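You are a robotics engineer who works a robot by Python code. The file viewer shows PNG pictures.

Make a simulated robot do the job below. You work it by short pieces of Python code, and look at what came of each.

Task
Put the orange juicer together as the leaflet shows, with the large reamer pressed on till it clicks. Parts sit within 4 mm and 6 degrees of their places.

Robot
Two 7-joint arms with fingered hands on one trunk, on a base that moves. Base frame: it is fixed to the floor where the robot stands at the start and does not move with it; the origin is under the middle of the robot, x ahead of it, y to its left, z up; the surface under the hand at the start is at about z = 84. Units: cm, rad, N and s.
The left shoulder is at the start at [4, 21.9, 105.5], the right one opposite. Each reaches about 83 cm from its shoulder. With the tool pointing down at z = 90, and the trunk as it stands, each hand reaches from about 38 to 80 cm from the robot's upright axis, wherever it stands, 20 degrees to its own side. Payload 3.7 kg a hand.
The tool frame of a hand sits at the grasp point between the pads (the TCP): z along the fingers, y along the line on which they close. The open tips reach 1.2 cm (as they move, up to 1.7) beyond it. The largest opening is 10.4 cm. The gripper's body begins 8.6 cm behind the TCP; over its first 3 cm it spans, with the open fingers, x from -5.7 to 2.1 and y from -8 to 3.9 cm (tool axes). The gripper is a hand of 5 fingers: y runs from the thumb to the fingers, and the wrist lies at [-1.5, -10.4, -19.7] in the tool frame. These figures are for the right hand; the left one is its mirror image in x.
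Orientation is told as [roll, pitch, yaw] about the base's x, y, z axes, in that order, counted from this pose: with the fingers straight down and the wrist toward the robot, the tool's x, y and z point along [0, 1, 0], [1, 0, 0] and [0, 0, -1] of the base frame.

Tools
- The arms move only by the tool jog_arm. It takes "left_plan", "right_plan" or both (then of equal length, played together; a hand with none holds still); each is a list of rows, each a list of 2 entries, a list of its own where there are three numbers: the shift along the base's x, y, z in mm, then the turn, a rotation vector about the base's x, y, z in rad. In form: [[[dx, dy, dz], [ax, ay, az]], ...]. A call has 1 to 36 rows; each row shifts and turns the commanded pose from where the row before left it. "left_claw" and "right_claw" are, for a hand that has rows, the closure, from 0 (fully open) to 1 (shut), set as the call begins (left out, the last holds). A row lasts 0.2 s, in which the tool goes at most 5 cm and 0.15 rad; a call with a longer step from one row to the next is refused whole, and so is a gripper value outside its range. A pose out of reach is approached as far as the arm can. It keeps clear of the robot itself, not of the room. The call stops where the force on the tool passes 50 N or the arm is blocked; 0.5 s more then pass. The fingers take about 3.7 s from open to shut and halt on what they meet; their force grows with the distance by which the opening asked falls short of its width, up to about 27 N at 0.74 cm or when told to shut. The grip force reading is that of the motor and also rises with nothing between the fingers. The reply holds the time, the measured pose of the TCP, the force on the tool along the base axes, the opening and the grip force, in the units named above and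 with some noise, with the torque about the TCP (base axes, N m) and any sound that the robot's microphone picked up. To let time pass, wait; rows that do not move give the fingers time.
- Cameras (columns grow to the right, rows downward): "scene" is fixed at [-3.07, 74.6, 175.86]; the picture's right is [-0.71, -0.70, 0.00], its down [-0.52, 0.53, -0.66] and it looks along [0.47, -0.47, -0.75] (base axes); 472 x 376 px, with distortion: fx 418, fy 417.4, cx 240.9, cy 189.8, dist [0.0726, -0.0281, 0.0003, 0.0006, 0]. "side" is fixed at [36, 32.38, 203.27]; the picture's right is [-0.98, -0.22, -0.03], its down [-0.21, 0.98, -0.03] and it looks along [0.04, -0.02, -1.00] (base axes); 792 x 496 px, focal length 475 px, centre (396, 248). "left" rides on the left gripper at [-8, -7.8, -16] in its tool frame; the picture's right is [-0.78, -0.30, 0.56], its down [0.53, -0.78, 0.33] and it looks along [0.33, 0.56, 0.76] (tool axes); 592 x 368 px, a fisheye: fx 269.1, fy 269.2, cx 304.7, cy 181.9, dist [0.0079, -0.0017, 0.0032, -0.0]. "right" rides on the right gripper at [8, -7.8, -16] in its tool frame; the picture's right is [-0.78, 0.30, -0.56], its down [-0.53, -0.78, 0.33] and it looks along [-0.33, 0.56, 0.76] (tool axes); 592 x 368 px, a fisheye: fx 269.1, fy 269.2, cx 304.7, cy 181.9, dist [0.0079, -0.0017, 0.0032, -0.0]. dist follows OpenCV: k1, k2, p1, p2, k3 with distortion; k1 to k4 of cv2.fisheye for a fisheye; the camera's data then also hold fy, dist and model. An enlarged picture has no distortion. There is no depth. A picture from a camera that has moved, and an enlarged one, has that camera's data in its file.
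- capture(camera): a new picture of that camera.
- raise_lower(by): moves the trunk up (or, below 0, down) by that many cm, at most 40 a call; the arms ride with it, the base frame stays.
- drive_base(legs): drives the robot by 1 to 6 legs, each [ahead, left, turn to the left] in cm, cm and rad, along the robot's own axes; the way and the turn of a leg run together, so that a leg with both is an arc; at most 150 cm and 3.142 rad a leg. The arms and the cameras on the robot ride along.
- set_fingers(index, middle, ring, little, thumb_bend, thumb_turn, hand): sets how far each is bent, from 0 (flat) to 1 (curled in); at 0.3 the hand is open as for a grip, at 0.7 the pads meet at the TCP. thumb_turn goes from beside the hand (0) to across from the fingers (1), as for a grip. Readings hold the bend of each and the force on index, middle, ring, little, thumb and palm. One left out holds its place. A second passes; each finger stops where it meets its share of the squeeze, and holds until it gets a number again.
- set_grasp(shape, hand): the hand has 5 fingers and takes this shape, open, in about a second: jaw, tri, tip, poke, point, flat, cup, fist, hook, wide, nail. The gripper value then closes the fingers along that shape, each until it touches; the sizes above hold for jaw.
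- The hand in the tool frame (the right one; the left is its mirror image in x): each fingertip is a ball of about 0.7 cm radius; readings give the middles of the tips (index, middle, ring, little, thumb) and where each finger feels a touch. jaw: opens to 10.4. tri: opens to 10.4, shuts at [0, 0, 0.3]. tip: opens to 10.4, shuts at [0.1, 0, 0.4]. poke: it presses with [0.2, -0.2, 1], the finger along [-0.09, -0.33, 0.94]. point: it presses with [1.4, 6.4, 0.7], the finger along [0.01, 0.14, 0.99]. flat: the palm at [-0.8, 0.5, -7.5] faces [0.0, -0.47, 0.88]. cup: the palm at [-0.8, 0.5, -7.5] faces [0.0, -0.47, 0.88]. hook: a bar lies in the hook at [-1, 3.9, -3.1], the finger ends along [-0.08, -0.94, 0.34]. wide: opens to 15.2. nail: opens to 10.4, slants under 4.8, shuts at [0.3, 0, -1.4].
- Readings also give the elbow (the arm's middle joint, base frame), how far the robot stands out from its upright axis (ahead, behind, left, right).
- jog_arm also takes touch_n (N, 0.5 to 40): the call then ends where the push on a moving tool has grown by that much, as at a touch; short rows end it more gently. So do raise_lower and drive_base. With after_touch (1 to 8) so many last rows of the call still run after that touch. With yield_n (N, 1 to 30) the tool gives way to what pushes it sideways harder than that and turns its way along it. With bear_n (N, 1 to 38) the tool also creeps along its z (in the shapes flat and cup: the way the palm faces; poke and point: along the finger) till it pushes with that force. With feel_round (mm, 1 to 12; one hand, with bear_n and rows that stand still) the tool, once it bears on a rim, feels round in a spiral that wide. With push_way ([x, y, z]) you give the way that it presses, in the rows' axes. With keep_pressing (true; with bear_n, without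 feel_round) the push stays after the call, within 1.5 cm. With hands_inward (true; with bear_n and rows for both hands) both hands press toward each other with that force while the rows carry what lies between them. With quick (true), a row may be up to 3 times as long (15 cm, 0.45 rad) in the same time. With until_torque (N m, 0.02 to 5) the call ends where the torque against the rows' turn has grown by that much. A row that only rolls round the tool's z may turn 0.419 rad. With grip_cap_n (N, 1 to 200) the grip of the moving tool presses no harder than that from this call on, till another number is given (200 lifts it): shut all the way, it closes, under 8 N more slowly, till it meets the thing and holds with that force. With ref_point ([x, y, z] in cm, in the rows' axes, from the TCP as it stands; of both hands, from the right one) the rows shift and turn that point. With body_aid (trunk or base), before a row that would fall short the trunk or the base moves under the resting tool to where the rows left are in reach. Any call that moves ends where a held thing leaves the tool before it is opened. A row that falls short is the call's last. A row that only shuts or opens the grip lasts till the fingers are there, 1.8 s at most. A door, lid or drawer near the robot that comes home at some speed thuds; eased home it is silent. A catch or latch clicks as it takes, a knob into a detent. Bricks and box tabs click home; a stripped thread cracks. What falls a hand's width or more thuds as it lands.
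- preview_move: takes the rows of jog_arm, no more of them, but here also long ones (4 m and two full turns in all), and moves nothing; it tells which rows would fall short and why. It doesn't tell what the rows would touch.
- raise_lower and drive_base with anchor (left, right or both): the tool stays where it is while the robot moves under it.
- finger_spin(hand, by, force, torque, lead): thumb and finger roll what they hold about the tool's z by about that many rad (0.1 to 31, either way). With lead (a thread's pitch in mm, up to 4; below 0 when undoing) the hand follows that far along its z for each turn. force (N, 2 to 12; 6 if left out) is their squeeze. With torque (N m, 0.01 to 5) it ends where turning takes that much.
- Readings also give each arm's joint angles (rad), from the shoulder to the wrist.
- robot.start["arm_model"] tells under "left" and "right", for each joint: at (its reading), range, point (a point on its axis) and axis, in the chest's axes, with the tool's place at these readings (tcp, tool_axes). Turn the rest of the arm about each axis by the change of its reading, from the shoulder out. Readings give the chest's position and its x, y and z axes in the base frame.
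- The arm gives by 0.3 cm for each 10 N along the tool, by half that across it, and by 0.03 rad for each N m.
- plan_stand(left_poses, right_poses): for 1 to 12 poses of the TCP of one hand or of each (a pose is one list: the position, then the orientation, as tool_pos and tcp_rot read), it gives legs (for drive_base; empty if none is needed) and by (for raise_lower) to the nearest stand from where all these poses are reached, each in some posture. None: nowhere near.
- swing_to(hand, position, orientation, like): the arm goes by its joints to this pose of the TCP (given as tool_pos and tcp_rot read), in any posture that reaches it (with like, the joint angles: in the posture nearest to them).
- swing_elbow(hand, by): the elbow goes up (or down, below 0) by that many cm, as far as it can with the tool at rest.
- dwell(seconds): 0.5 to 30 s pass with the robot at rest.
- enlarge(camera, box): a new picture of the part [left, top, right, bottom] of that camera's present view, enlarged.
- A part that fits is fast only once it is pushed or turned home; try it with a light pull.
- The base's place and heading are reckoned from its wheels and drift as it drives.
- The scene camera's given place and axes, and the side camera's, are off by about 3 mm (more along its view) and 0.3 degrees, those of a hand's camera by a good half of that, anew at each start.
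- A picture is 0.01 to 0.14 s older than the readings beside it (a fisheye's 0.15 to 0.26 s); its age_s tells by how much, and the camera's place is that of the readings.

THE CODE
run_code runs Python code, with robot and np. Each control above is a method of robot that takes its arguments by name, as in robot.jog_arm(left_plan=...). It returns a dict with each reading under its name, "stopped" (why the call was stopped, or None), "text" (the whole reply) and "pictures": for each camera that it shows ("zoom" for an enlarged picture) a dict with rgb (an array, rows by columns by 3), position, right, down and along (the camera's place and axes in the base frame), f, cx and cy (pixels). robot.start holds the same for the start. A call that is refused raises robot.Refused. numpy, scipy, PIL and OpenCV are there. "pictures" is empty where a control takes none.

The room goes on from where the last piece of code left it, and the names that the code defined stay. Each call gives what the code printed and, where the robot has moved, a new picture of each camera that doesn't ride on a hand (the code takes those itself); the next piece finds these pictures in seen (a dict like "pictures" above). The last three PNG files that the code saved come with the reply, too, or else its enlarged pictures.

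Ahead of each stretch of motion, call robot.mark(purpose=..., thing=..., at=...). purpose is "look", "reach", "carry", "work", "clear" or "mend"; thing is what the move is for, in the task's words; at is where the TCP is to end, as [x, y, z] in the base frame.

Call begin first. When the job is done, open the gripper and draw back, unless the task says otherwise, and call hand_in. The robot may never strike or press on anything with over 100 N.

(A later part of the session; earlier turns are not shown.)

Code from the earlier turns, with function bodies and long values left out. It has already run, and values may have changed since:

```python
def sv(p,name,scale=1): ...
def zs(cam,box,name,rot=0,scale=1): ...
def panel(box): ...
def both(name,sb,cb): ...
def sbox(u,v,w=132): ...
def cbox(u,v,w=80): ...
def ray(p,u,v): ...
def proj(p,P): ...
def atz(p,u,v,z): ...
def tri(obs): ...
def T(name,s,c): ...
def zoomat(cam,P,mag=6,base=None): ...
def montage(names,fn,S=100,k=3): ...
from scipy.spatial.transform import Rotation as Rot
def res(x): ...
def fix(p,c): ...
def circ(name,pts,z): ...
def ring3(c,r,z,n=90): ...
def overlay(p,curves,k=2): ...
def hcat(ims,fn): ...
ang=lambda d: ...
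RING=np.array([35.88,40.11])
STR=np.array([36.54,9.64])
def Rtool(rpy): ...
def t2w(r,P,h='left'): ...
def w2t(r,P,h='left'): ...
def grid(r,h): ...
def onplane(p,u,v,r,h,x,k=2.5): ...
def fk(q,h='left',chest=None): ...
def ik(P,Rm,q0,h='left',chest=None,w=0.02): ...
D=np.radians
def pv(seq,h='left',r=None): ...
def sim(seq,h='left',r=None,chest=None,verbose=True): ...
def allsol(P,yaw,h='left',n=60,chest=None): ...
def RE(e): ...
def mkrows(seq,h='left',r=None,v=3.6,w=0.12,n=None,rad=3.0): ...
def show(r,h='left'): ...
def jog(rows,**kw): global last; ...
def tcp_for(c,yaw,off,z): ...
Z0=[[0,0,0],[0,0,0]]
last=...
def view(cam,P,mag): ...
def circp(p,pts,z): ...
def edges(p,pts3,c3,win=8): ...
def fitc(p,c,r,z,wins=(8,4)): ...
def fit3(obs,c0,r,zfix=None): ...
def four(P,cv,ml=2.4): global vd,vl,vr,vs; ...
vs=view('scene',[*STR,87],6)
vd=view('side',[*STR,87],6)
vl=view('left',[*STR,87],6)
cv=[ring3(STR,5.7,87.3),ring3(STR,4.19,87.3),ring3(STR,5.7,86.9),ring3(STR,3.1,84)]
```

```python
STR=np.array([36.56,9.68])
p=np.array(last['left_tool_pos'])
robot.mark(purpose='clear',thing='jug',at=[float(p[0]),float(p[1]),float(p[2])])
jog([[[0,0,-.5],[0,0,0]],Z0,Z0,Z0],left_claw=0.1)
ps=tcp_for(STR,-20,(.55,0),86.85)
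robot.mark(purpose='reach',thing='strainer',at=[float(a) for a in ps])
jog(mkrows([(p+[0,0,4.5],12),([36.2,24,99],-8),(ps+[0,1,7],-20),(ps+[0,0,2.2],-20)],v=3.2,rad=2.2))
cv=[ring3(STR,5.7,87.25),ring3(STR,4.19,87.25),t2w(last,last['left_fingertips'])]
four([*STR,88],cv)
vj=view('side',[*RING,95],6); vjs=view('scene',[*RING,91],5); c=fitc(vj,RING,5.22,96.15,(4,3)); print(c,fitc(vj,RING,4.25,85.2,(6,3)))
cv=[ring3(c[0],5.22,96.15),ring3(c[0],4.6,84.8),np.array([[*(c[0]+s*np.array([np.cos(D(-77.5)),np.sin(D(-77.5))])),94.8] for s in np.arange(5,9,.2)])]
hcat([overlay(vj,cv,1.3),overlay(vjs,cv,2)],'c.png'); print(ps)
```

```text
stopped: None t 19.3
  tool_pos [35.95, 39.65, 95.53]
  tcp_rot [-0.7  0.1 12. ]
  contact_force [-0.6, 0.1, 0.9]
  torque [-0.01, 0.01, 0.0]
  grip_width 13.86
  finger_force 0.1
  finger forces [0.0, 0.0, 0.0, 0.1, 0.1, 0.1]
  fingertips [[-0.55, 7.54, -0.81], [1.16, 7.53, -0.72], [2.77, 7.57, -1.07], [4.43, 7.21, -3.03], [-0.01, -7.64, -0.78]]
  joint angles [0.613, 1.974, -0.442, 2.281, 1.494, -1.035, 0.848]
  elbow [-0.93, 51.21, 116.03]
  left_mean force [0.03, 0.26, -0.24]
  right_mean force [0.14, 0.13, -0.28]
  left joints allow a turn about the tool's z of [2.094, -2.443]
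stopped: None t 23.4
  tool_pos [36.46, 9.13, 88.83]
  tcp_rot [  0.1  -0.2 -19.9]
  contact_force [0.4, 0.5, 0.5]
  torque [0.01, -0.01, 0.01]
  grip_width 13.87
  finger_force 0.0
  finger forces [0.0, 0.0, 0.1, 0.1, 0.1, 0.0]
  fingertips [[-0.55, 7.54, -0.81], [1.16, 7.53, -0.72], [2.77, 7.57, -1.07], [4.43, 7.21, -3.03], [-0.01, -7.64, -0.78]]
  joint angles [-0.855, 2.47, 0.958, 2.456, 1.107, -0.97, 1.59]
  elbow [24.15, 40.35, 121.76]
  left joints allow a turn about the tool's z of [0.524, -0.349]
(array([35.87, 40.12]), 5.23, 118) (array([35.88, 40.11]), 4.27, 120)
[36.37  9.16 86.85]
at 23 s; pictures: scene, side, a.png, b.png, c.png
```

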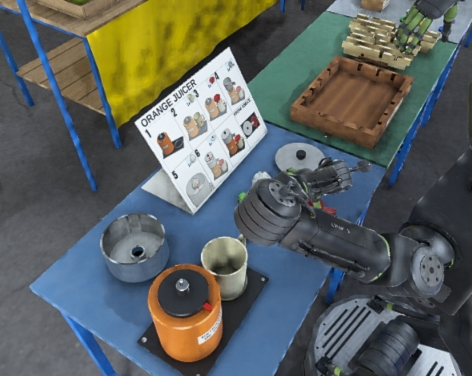

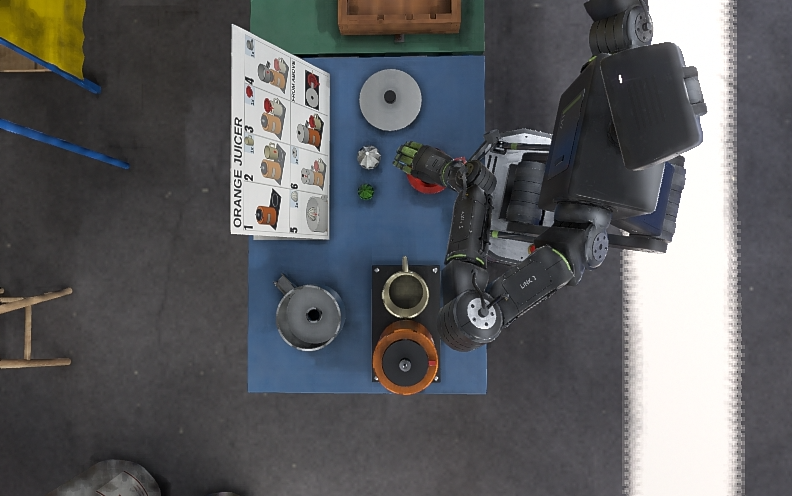

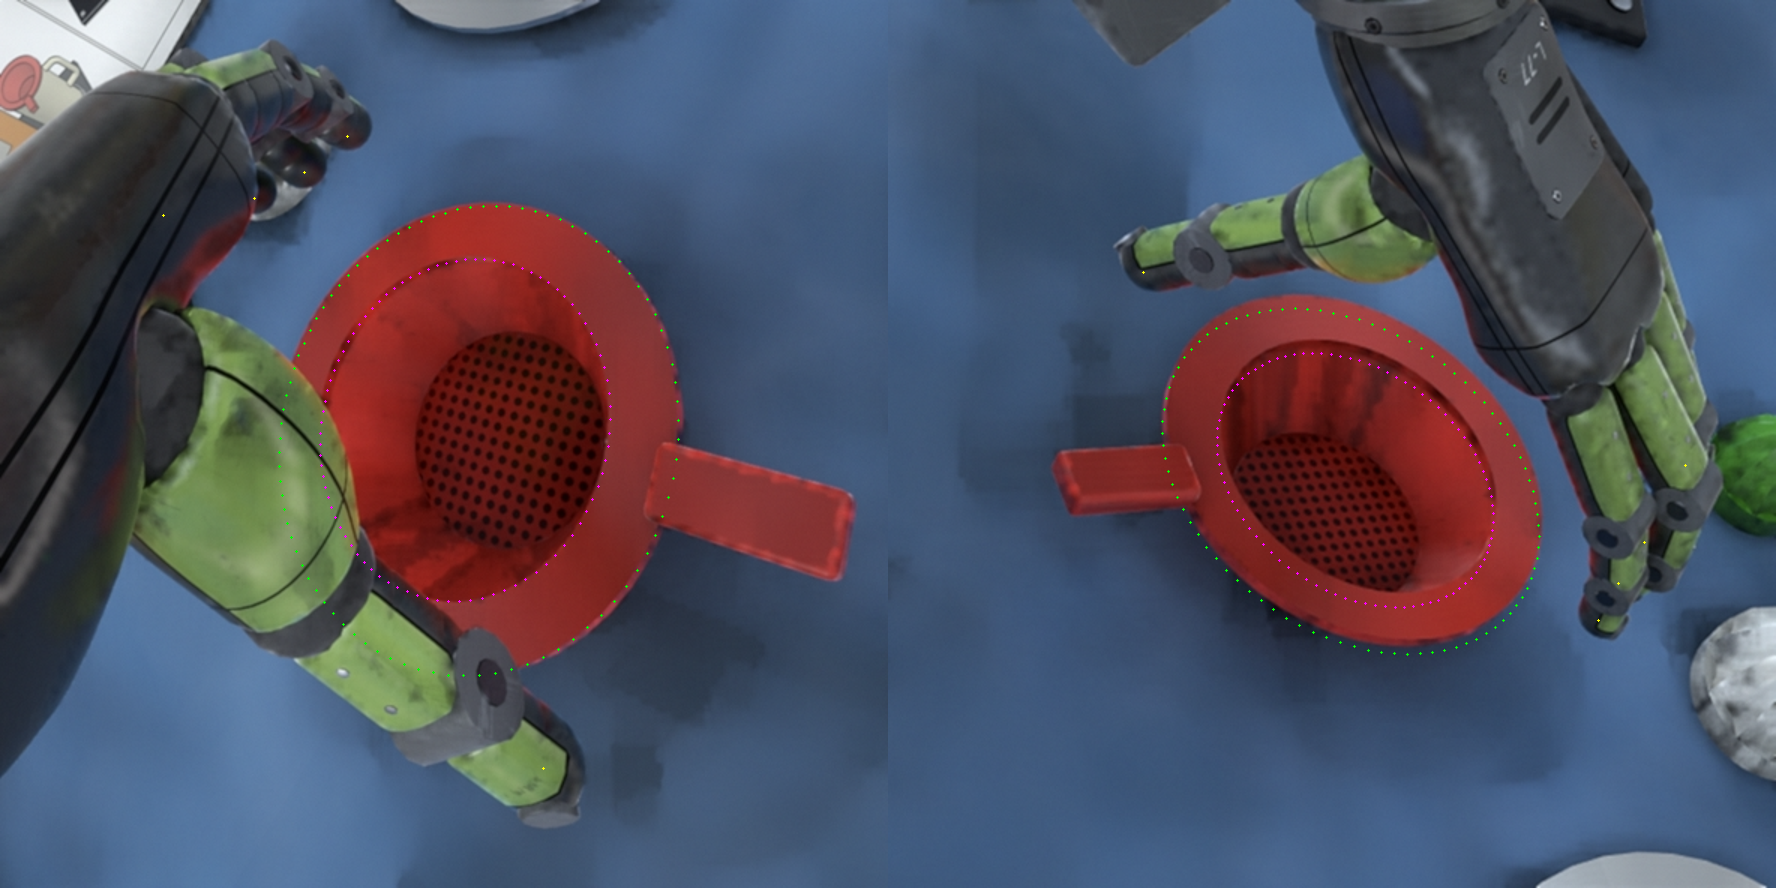

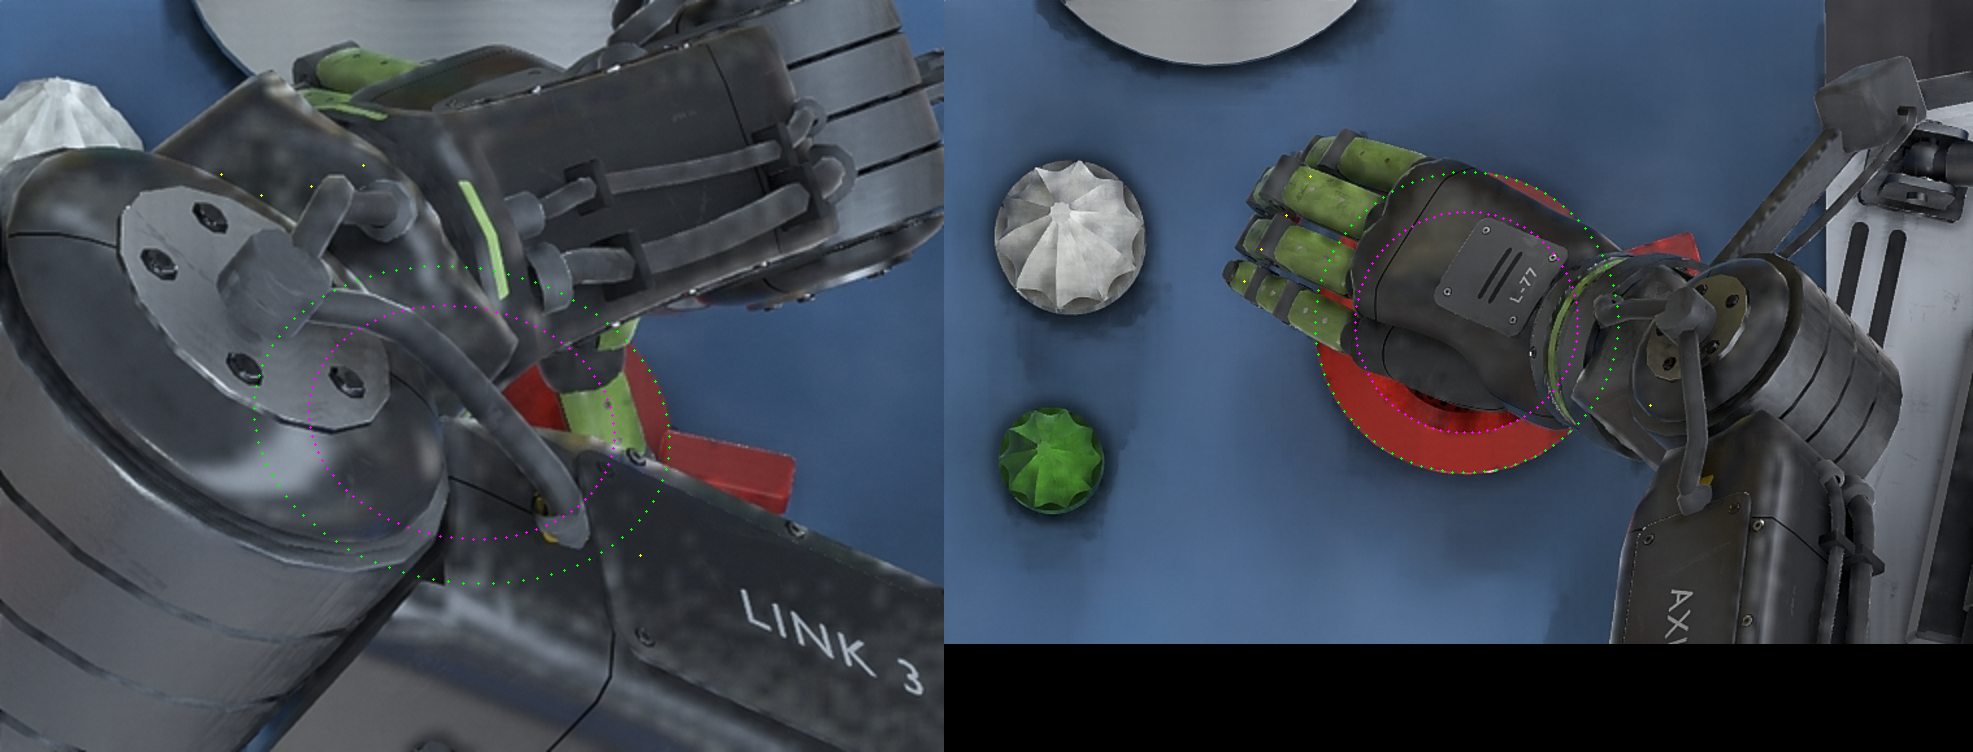

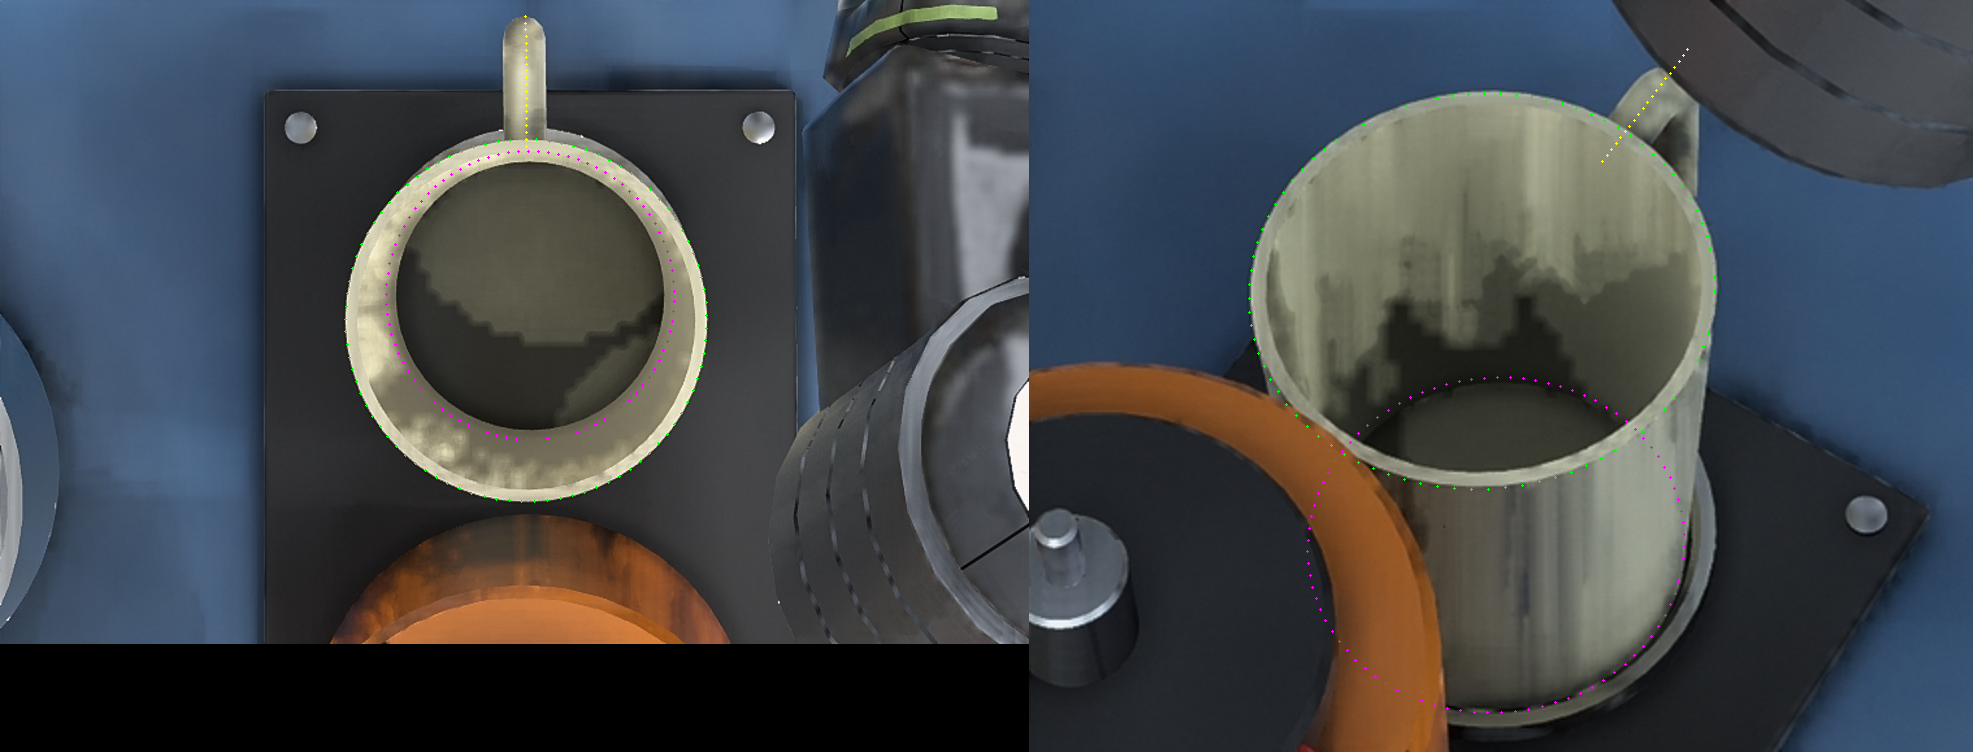

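```python
jog([[[0,0,-6],[0,0,0]],[[-.5,0,-9],[0,0,0]],[[0,0,-5.5],[0,0,0]]])
jog([Z0]*6,left_claw=1.0,grip_cap_n=9)
cv=[ring3(STR,5.7,87.25),ring3(STR,4.19,87.25),t2w(last,last['left_fingertips'])]
four([*STR,88],cv)
```

```text
stopped: None t 24.4
  tool_pos [36.39, 9.16, 86.86]
  tcp_rot [  0.2   0.1 -20.1]
  contact_force [-0.7, 0.7, 1.1]
  torque [-0.03, 0.02, 0.02]
  grip_width 13.87
  finger_force 0.0
  finger forces [0.0, 0.0, 0.0, 0.0, 0.0, 0.1]
  fingertips [[-0.55, 7.54, -0.81], [1.16, 7.53, -0.72], [2.77, 7.57, -1.07], [4.43, 7.21, -3.03], [-0.01, -7.64, -0.78]]
  joint angles [-0.92, 2.485, 0.929, 2.461, 1.0, -0.979, 1.649]
  elbow [25.47, 40.17, 120.8]
  left joints allow a turn about the tool's z of [0.524, -0.349]
stopped: None t 27.5
  tool_pos [36.3, 9.17, 87.09]
  tcp_rot [  0.1   0.2 -20. ]
  contact_force [-0.9, 0.2, 4.6]
  torque [0.05, 0.17, -0.03]
  grip_width 9.9
  finger_force 8.5
  finger forces [8.2, 3.8, 2.5, 0.0, 15.8, 0.0]
  fingertips [[-0.64, 5.99, 0.2], [1.06, 5.83, 0.43], [2.84, 5.5, 0.0], [4.23, 4.97, -1.65], [0.13, -6.33, -0.03]]
  joint angles [-0.911, 2.485, 0.932, 2.461, 1.016, -0.977, 1.642]
  elbow [25.26, 39.82, 120.64]
  left_mean force [-0.32, 0.26, 1.99]
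  left_touch [[-0.56, 5.44, -0.47], [1.09, 5.38, -0.12], [2.6, 4.97, -0.06], None, [-0.09, -5.74, -0.32]]
  right_mean force [0.18, 0.07, -0.01]
  left joints allow a turn about the tool's z of [0.524, -0.349]
at 28 s; pictures: scene, side, a.png, b.png
```

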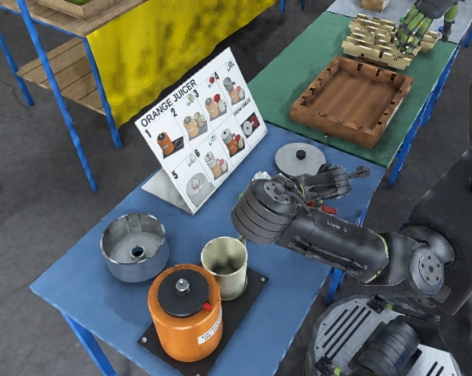

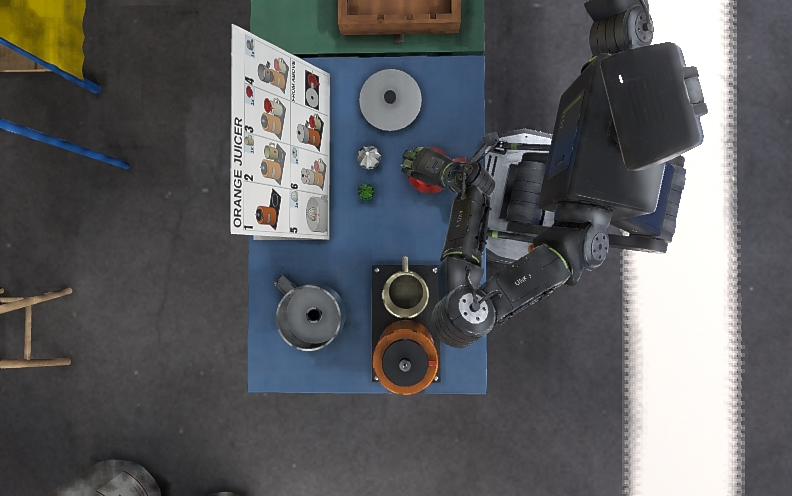

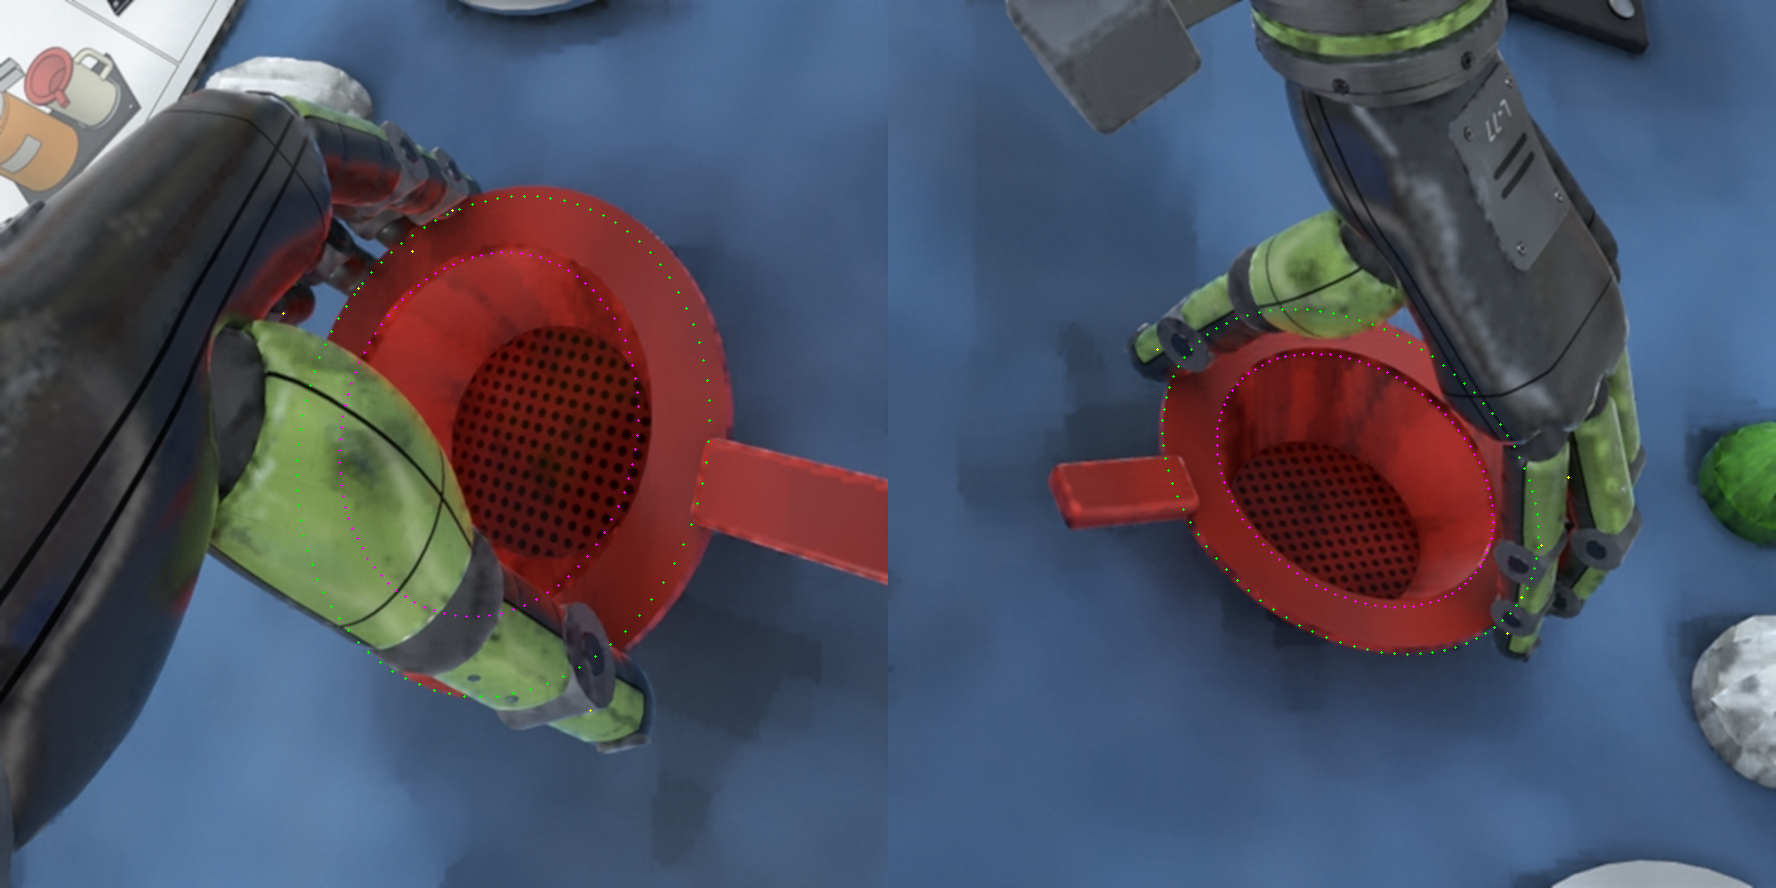

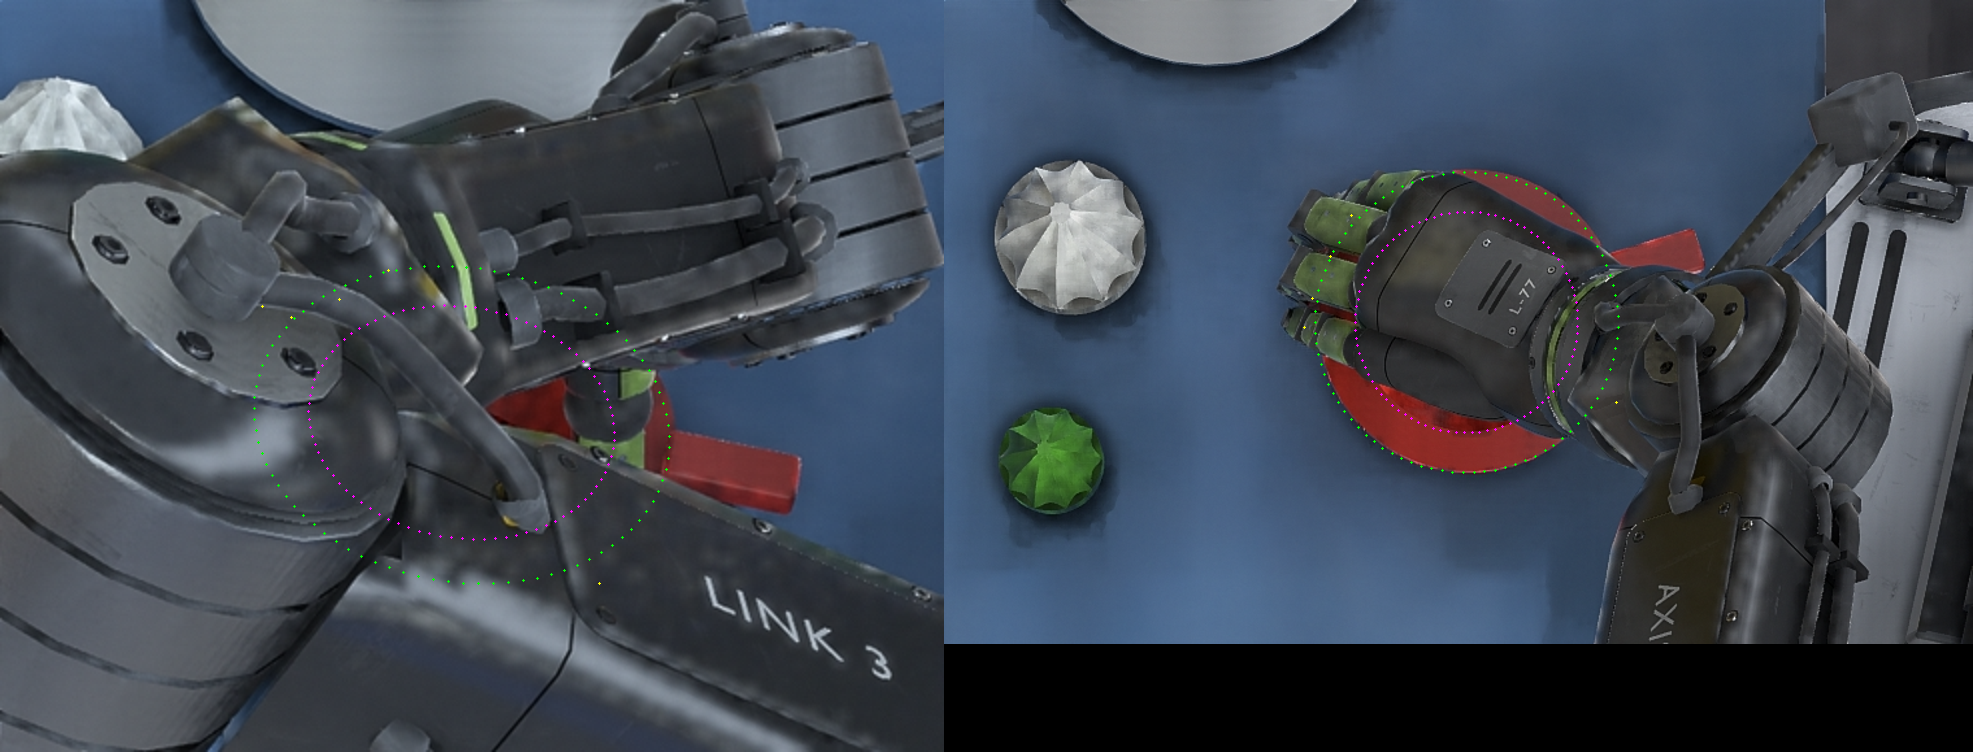

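```python
JUG=np.array([35.87,40.12])
pt=tcp_for(JUG,-35.5,(.42,-.07),96.1)
robot.mark(purpose='carry',thing='strainer',at=[float(a) for a in pt])
jog([[[0,0,4],[0,0,0]],[[0,0,9],[0,0,0]],[[0,1,12],[0,0,0]],[[0,2,10],[0,0,0]]])
tz=[t[2] for t in last.get('left_touch',[]) if t]
if last['left_finger forces'][4]>6 and len(tz)>=3 and max(tz)<.45:
    jog(mkrows([([36.3,15,98],-24),([36,27,101.5],-31),(pt+[0,-1,4.6],-35.5),(pt+[0,0,3.6],-35.5)],v=2.8,rad=2))
P=t2w(last,[.42,-.07,-.4])[0]
cv=[ring3(P,5.72,P[2]),ring3(P,4.19,P[2]),ring3(P,3.05,P[2]-3.1),ring3(JUG,5.22,96.15),np.array([[*(P[:2]+s*np.array([np.cos(D(-167.5)),np.sin(D(-167.5))])),P[2]+.5] for s in np.arange(5,10,.2)])]
four(P,cv); print(P)
```

```text
stopped: stopped in row 4 (left hand): the held thing left the tool; the commanded pose is now the measured one t 28.6
  tool_pos [36.42, 9.52, 90.43]
  tcp_rot [  0.1  -0.1 -20.2]
  contact_force [-0.3, 0.4, 0.0]
  torque [0.0, 0.02, 0.02]
  grip_width 8.21
  finger_force 0.1
  finger forces [0.1, 0.1, 0.1, 0.0, 0.0, 0.1]
  fingertips [[-0.61, 4.55, 0.55], [1.12, 4.44, 0.4], [2.72, 4.9, -0.05], [4.39, 4.19, -1.18], [0.02, -4.47, 0.42]]
  joint angles [-0.798, 2.454, 0.956, 2.452, 1.178, -0.955, 1.543]
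  elbow [23.25, 40.77, 122.73]
  left joints allow a turn about the tool's z of [2.094, -0.524]
  stopped in row 4 (left hand) the held thing left the tool; the commanded pose is now the measured one
[36.5   9.94 90.83]
at 29 s; pictures: scene, side, a.png, b.png
```

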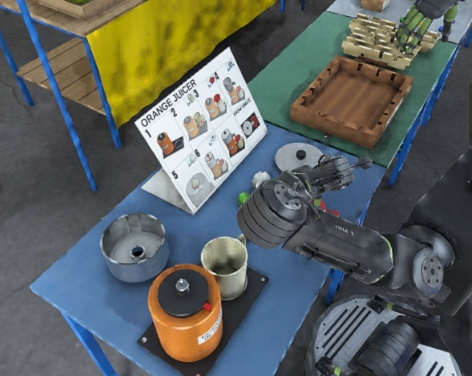

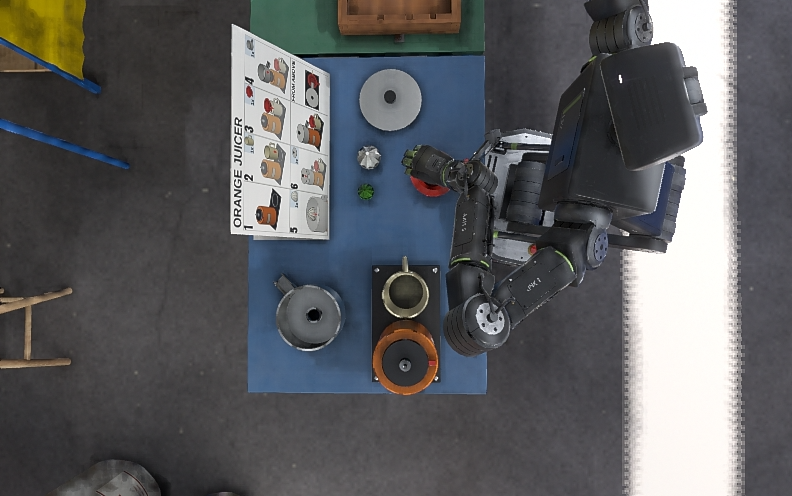

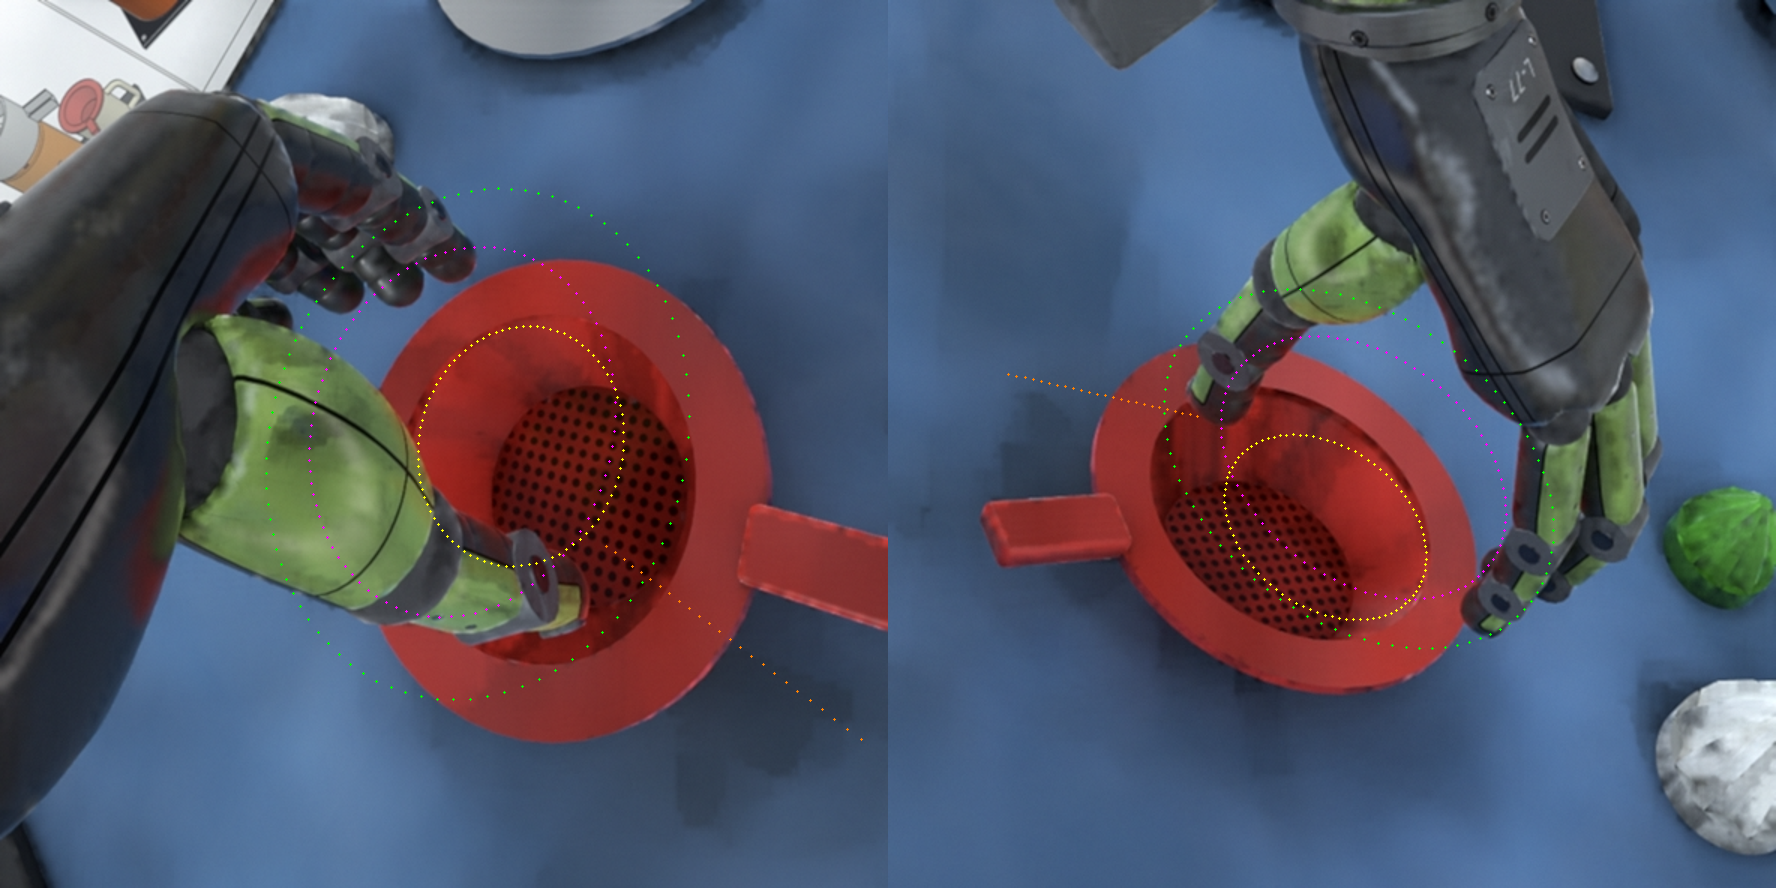

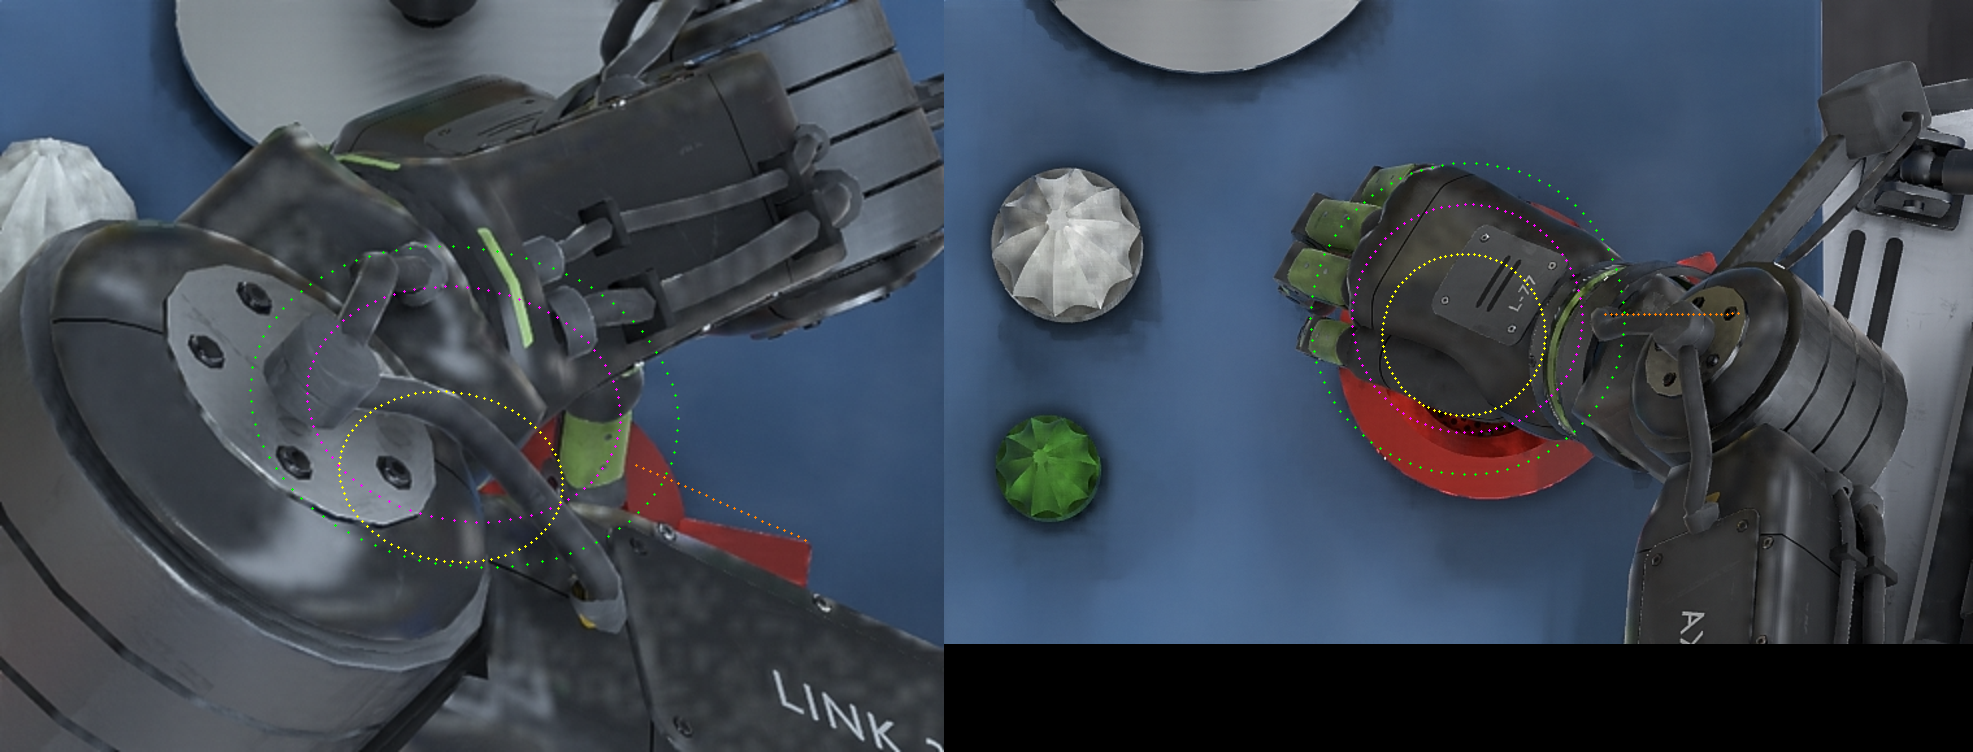

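```python
c=circp(vd,[((u-944)/1.3,v/1.3) for u,v in[(1342,385),(1385,460),(1485,499),(1588,460)]],87.1); print(c)
vl=view('left',[33,8.5,87.5],2.0)
c1=fitc(vl,c[0],4.19,87.25,(10,4)); c2=fitc(vd,c[0],5.72,87.15,(4,3)); print(c1,c2)
overlay(vl,[ring3(c1[0],4.19,87.25),ring3(c1[0],5.72,87.25)],2).save('a.png')
for y in(-62,):
    print(y,pv([([29.0,6.4,91],y),([29.0,6.4,87.7],y),([29.3,8,96],y),([29.3,20,102],y-7),([28.3,38.4,102],y-15.5),([28.3,38.4,97],y-15.5)])['text'].split('\n')[0])
sim([([29.0,6.4,91],y),([29.0,6.4,87.7],y),([29.3,8,96],y),([29.3,20,102],y-7),([28.3,38.4,102],y-15.5),([28.3,38.4,97],y-15.5)])
```

```text
(array([35.51, 10.25]), 5.62)
(array([35.53, 10.17]), 4.25, 86) (array([35.47, 10.11]), 5.74, 60)
-62 left hand would fall short: row 2 (row 2: joint 4 at its end (1 is at the shoulder); short by 3.4 cm and 0.0 rad; another posture of the arm reaches the last pose; with body_aid the robot looks for a place from which the rows are in reach)
[29.   6.4 91. ] -62 q [-1.14  2.25  1.36  2.5   1.48 -0.89  0.63] elbow [ 24.  45. 114.] wrist [ 26.  16. 111.] 0.42
[29.   6.4 87.7] -62 q [-1.14  2.28  1.21  2.5   1.32 -0.79  0.69] elbow [ 24.  45. 114.] wrist [ 26.  16. 108.] 0.83
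[29.3  8.  96. ] -62 q [-1.02  2.17  1.45  2.47  1.74 -0.95  0.48] elbow [ 21.  47. 116.] wrist [ 26.  18. 116.] 0.0
[ 29.3  20.  102. ] -69 q [-0.97  1.78  1.58  2.28  2.2  -1.29 -0.19] elbow [ 11.  52. 111.] wrist [ 27.  30. 122.] 0.0
[ 28.3  38.4 102. ] -77.5 q [-0.98  1.49  1.58  1.88  2.3  -1.78 -0.85] elbow [  4.  54. 105.] wrist [ 28.  49. 122.] 0.0
[28.3 38.4 97. ] -77.5 q [-1.04  1.41  1.49  1.95  2.24 -1.67 -0.95] elbow [  1.  53. 104.] wrist [ 28.  49. 117.] 0.0
at 31 s; pictures: scene, side, a.png
```

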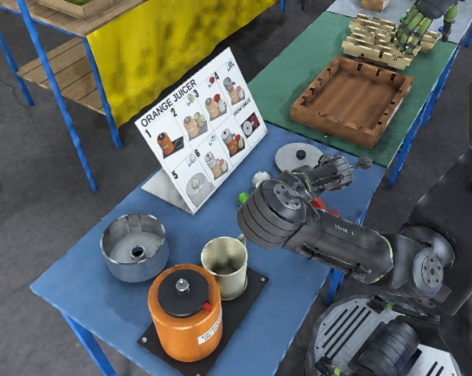

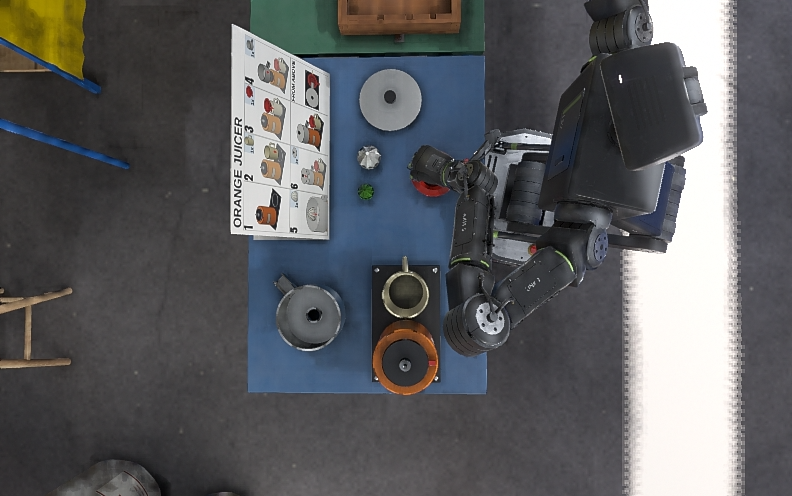

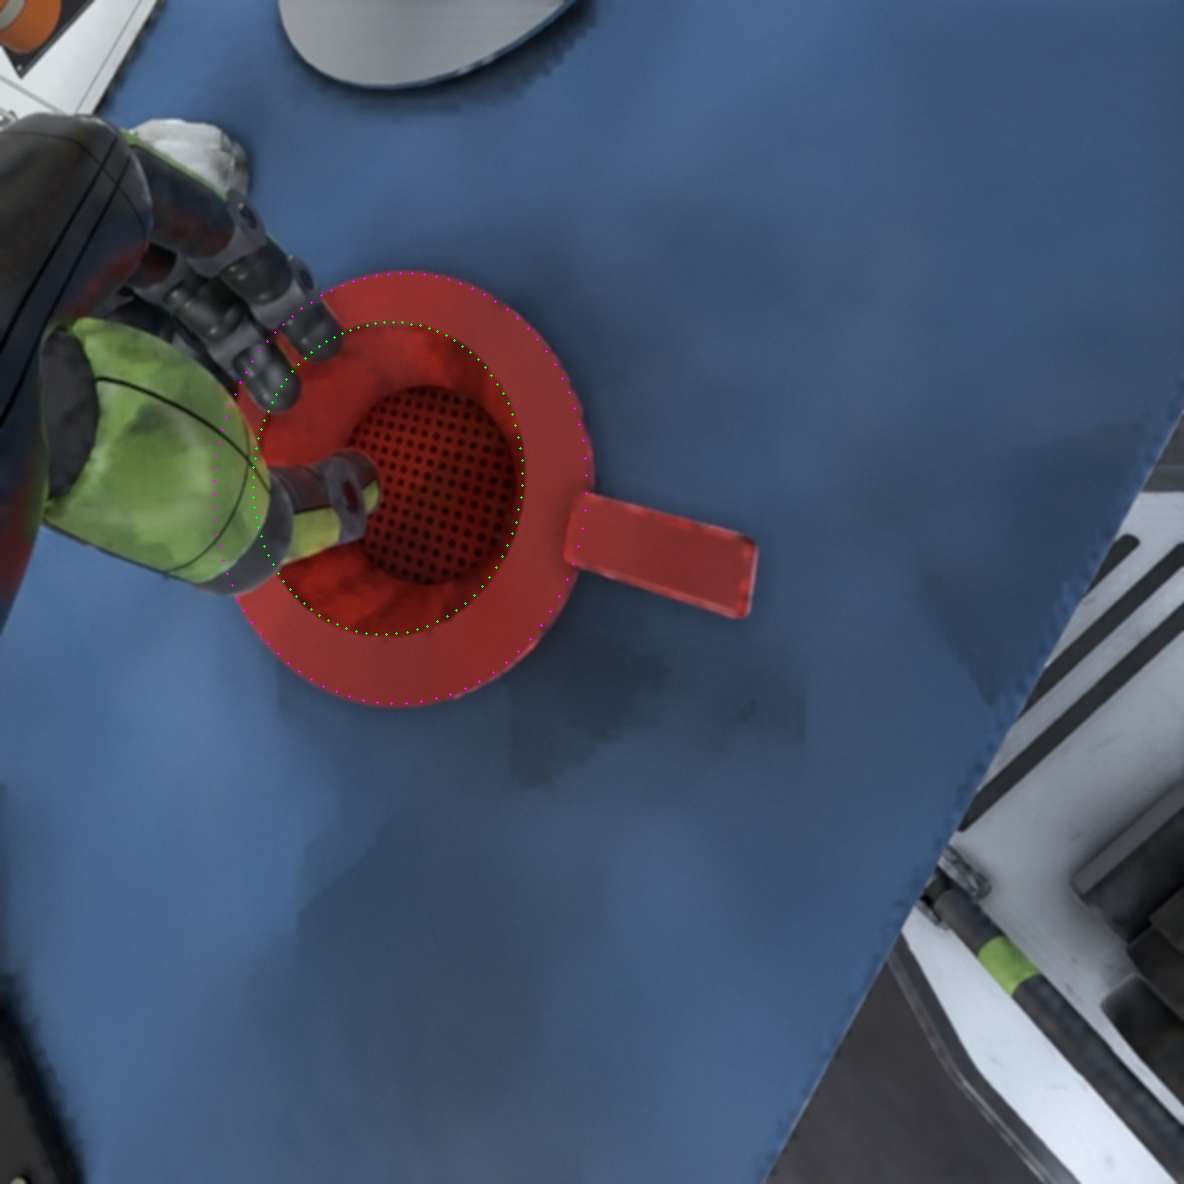

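```python
STR=np.array([35.5,10.14])
C=[atz(vl,u/2,v/2,87.7) for u,v in[(579,491),(563,561),(758,541),(748,619)]]; print(np.array(C))
TA=ang((C[2]+C[3])/2-(C[0]+C[1])/2); print(TA,ang(((C[2]+C[3])/2)[:2]-c1[0]))
def lean(yaw,a,b=0): return Rot.from_euler('z',D(yaw))*Rot.from_euler('x',D(-a))*Rot.from_euler('y',D(b))
def eul(R): return list(np.degrees(R.as_euler('xyz')))
u=lambda a: np.array([np.cos(D(a)),np.sin(D(a))])
pg=np.r_[STR+7.75*u(TA),87.75]; pt=np.r_[JUG+7.75*u(-167.5),97.05]; print(pg,pt)
for a in(5,8,11):
    e=eul(lean(TA+90,a)); e2=eul(lean(-77.5,a))
    sq=[(pg+[0,0,3],e),(pg,e),(pg+[0,3,9],e),([28.5,22,102],e2),(pt+[0,0,5],e2),(pt,e2)]
    print(a,pv(sq)['text'].split('\n')[0])
    if a==8: sim(sq)
```

```text
[[31.07  6.65 87.7 ]
 [30.31  8.06 87.7 ]
 [27.96  4.89 87.7 ]
 [27.19  6.19 87.7 ]]
-149.8 -149.8
[28.8   6.24 87.75] [28.3  38.44 97.05]
5 every row is in reach
8 every row is in reach
[28.8   6.24 90.75] [np.float64(-7.999999999999996), np.float64(0.0), np.float64(-59.80000000000001)] q [-0.84  2.29  0.98  2.47  1.64 -0.58  0.58] elbow [ 21.  45. 120.] wrist [ 27.  17. 110.] 0.0
[28.8   6.24 87.75] [np.float64(-7.999999999999996), np.float64(0.0), np.float64(-59.80000000000001)] q [-0.93  2.3   0.94  2.49  1.44 -0.55  0.69] elbow [ 23.  44. 118.] wrist [ 27.  17. 107.] 0.0
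[28.8   9.24 96.75] [np.float64(-7.999999999999996), np.float64(0.0), np.float64(-59.80000000000001)] q [-0.75  2.12  1.13  2.42  2.   -0.81  0.3 ] elbow [ 17.  48. 118.] wrist [ 27.  20. 116.] 0.0
[ 28.5  22.  102. ] [np.float64(-7.999999999999998), np.float64(0.0), np.float64(-77.5)] q [-0.74  1.79  1.24  2.15  2.41 -1.36 -0.45] elbow [ 10.  52. 112.] wrist [ 30.  33. 121.] 0.0
[ 28.3   38.44 102.05] [np.float64(-7.999999999999998), np.float64(0.0), np.float64(-77.5)] q [-0.71  1.55  1.26  1.8   2.34 -1.84 -0.8 ] elbow [  5.  54. 106.] wrist [ 30.  50. 121.] 0.0
[28.3  38.44 97.05] [np.float64(-7.999999999999998), np.float64(0.0), np.float64(-77.5)] q [-0.76  1.47  1.19  1.87  2.27 -1.75 -0.88] elbow [  4.  54. 104.] wrist [ 30.  50. 116.] 0.0
11 every row is in reach
at 31 s; pictures: scene, side
```

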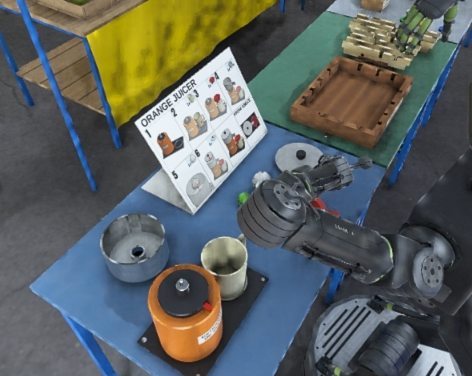

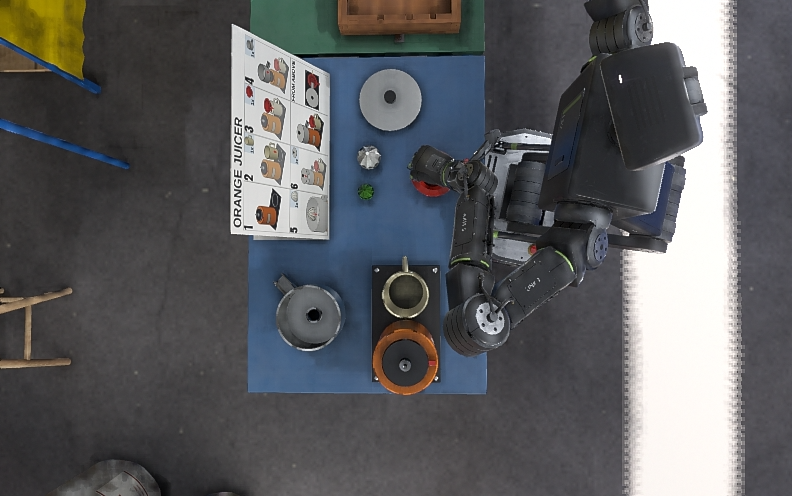

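```python
pg=np.r_[STR+7.7*u(TA),87.8]; e=eul(lean(TA+90,7))
robot.mark(purpose='mend',thing='strainer',at=[float(a) for a in pg])
last=robot.set_grasp(shape='tri',hand='left'); show(last)
jog(mkrows([(pg+[0.2,0.1,2.6],e),(pg,e)],v=1.3,w=.1,rad=.8),left_claw=0.62)
def tabc(c,a,z): 
    n=u(a+90); return np.array([[*(c+s*u(a)+k*.76*n),z] for s in np.arange(5.4,9.05,.2) for k in(-1,1)])
cv=[ring3(STR,5.72,87.25),tabc(STR,TA,87.72),t2w(last,last['left_fingertips']),tabc(STR,TA,87.0)]
four(pg,cv,3.5); print(pg)
```

```text
stopped: None t 32.0
  tool_pos [36.28, 9.51, 90.35]
  tcp_rot [  0.2  -0.1 -20.2]
  contact_force [0.8, -0.4, 0.5]
  torque [-0.01, 0.01, 0.0]
  grip_width 9.66
  finger_force 0.0
  finger forces [0.1, 0.0, 0.1, 0.0, 0.0, 0.0]
  fingertips [[-0.74, 5.58, 0.26], [0.93, 5.68, 0.45], [2.37, -0.85, -5.35], [3.57, -1.05, -5.77], [-0.04, -5.69, 0.2]]
  joint angles [-0.798, 2.456, 0.956, 2.45, 1.178, -0.955, 1.543]
  elbow [23.25, 40.77, 122.73]
stopped: None t 34.8
  tool_pos [28.77, 6.19, 87.79]
  tcp_rot [ -7.3   0.2 -59.5]
  contact_force [0.1, 0.3, 0.6]
  torque [-0.02, -0.02, -0.01]
  grip_width 3.87
  finger_force 0.0
  finger forces [0.1, 0.1, 0.0, 0.1, 0.1, 0.0]
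  fingertips [[-0.9, 2.64, 0.41], [0.92, 2.67, 0.41], [2.57, -0.7, -5.56], [3.74, -0.9, -6.18], [-0.02, -2.77, 0.36]]
  joint angles [-0.874, 2.339, 0.894, 2.489, 1.424, -0.517, 0.728]
  elbow [22.48, 43.52, 119.39]
  left joints allow a turn about the tool's z of [0.0, 0.0]
[28.85  6.27 87.8 ]
at 35 s; pictures: scene, side, a.png, b.png
```

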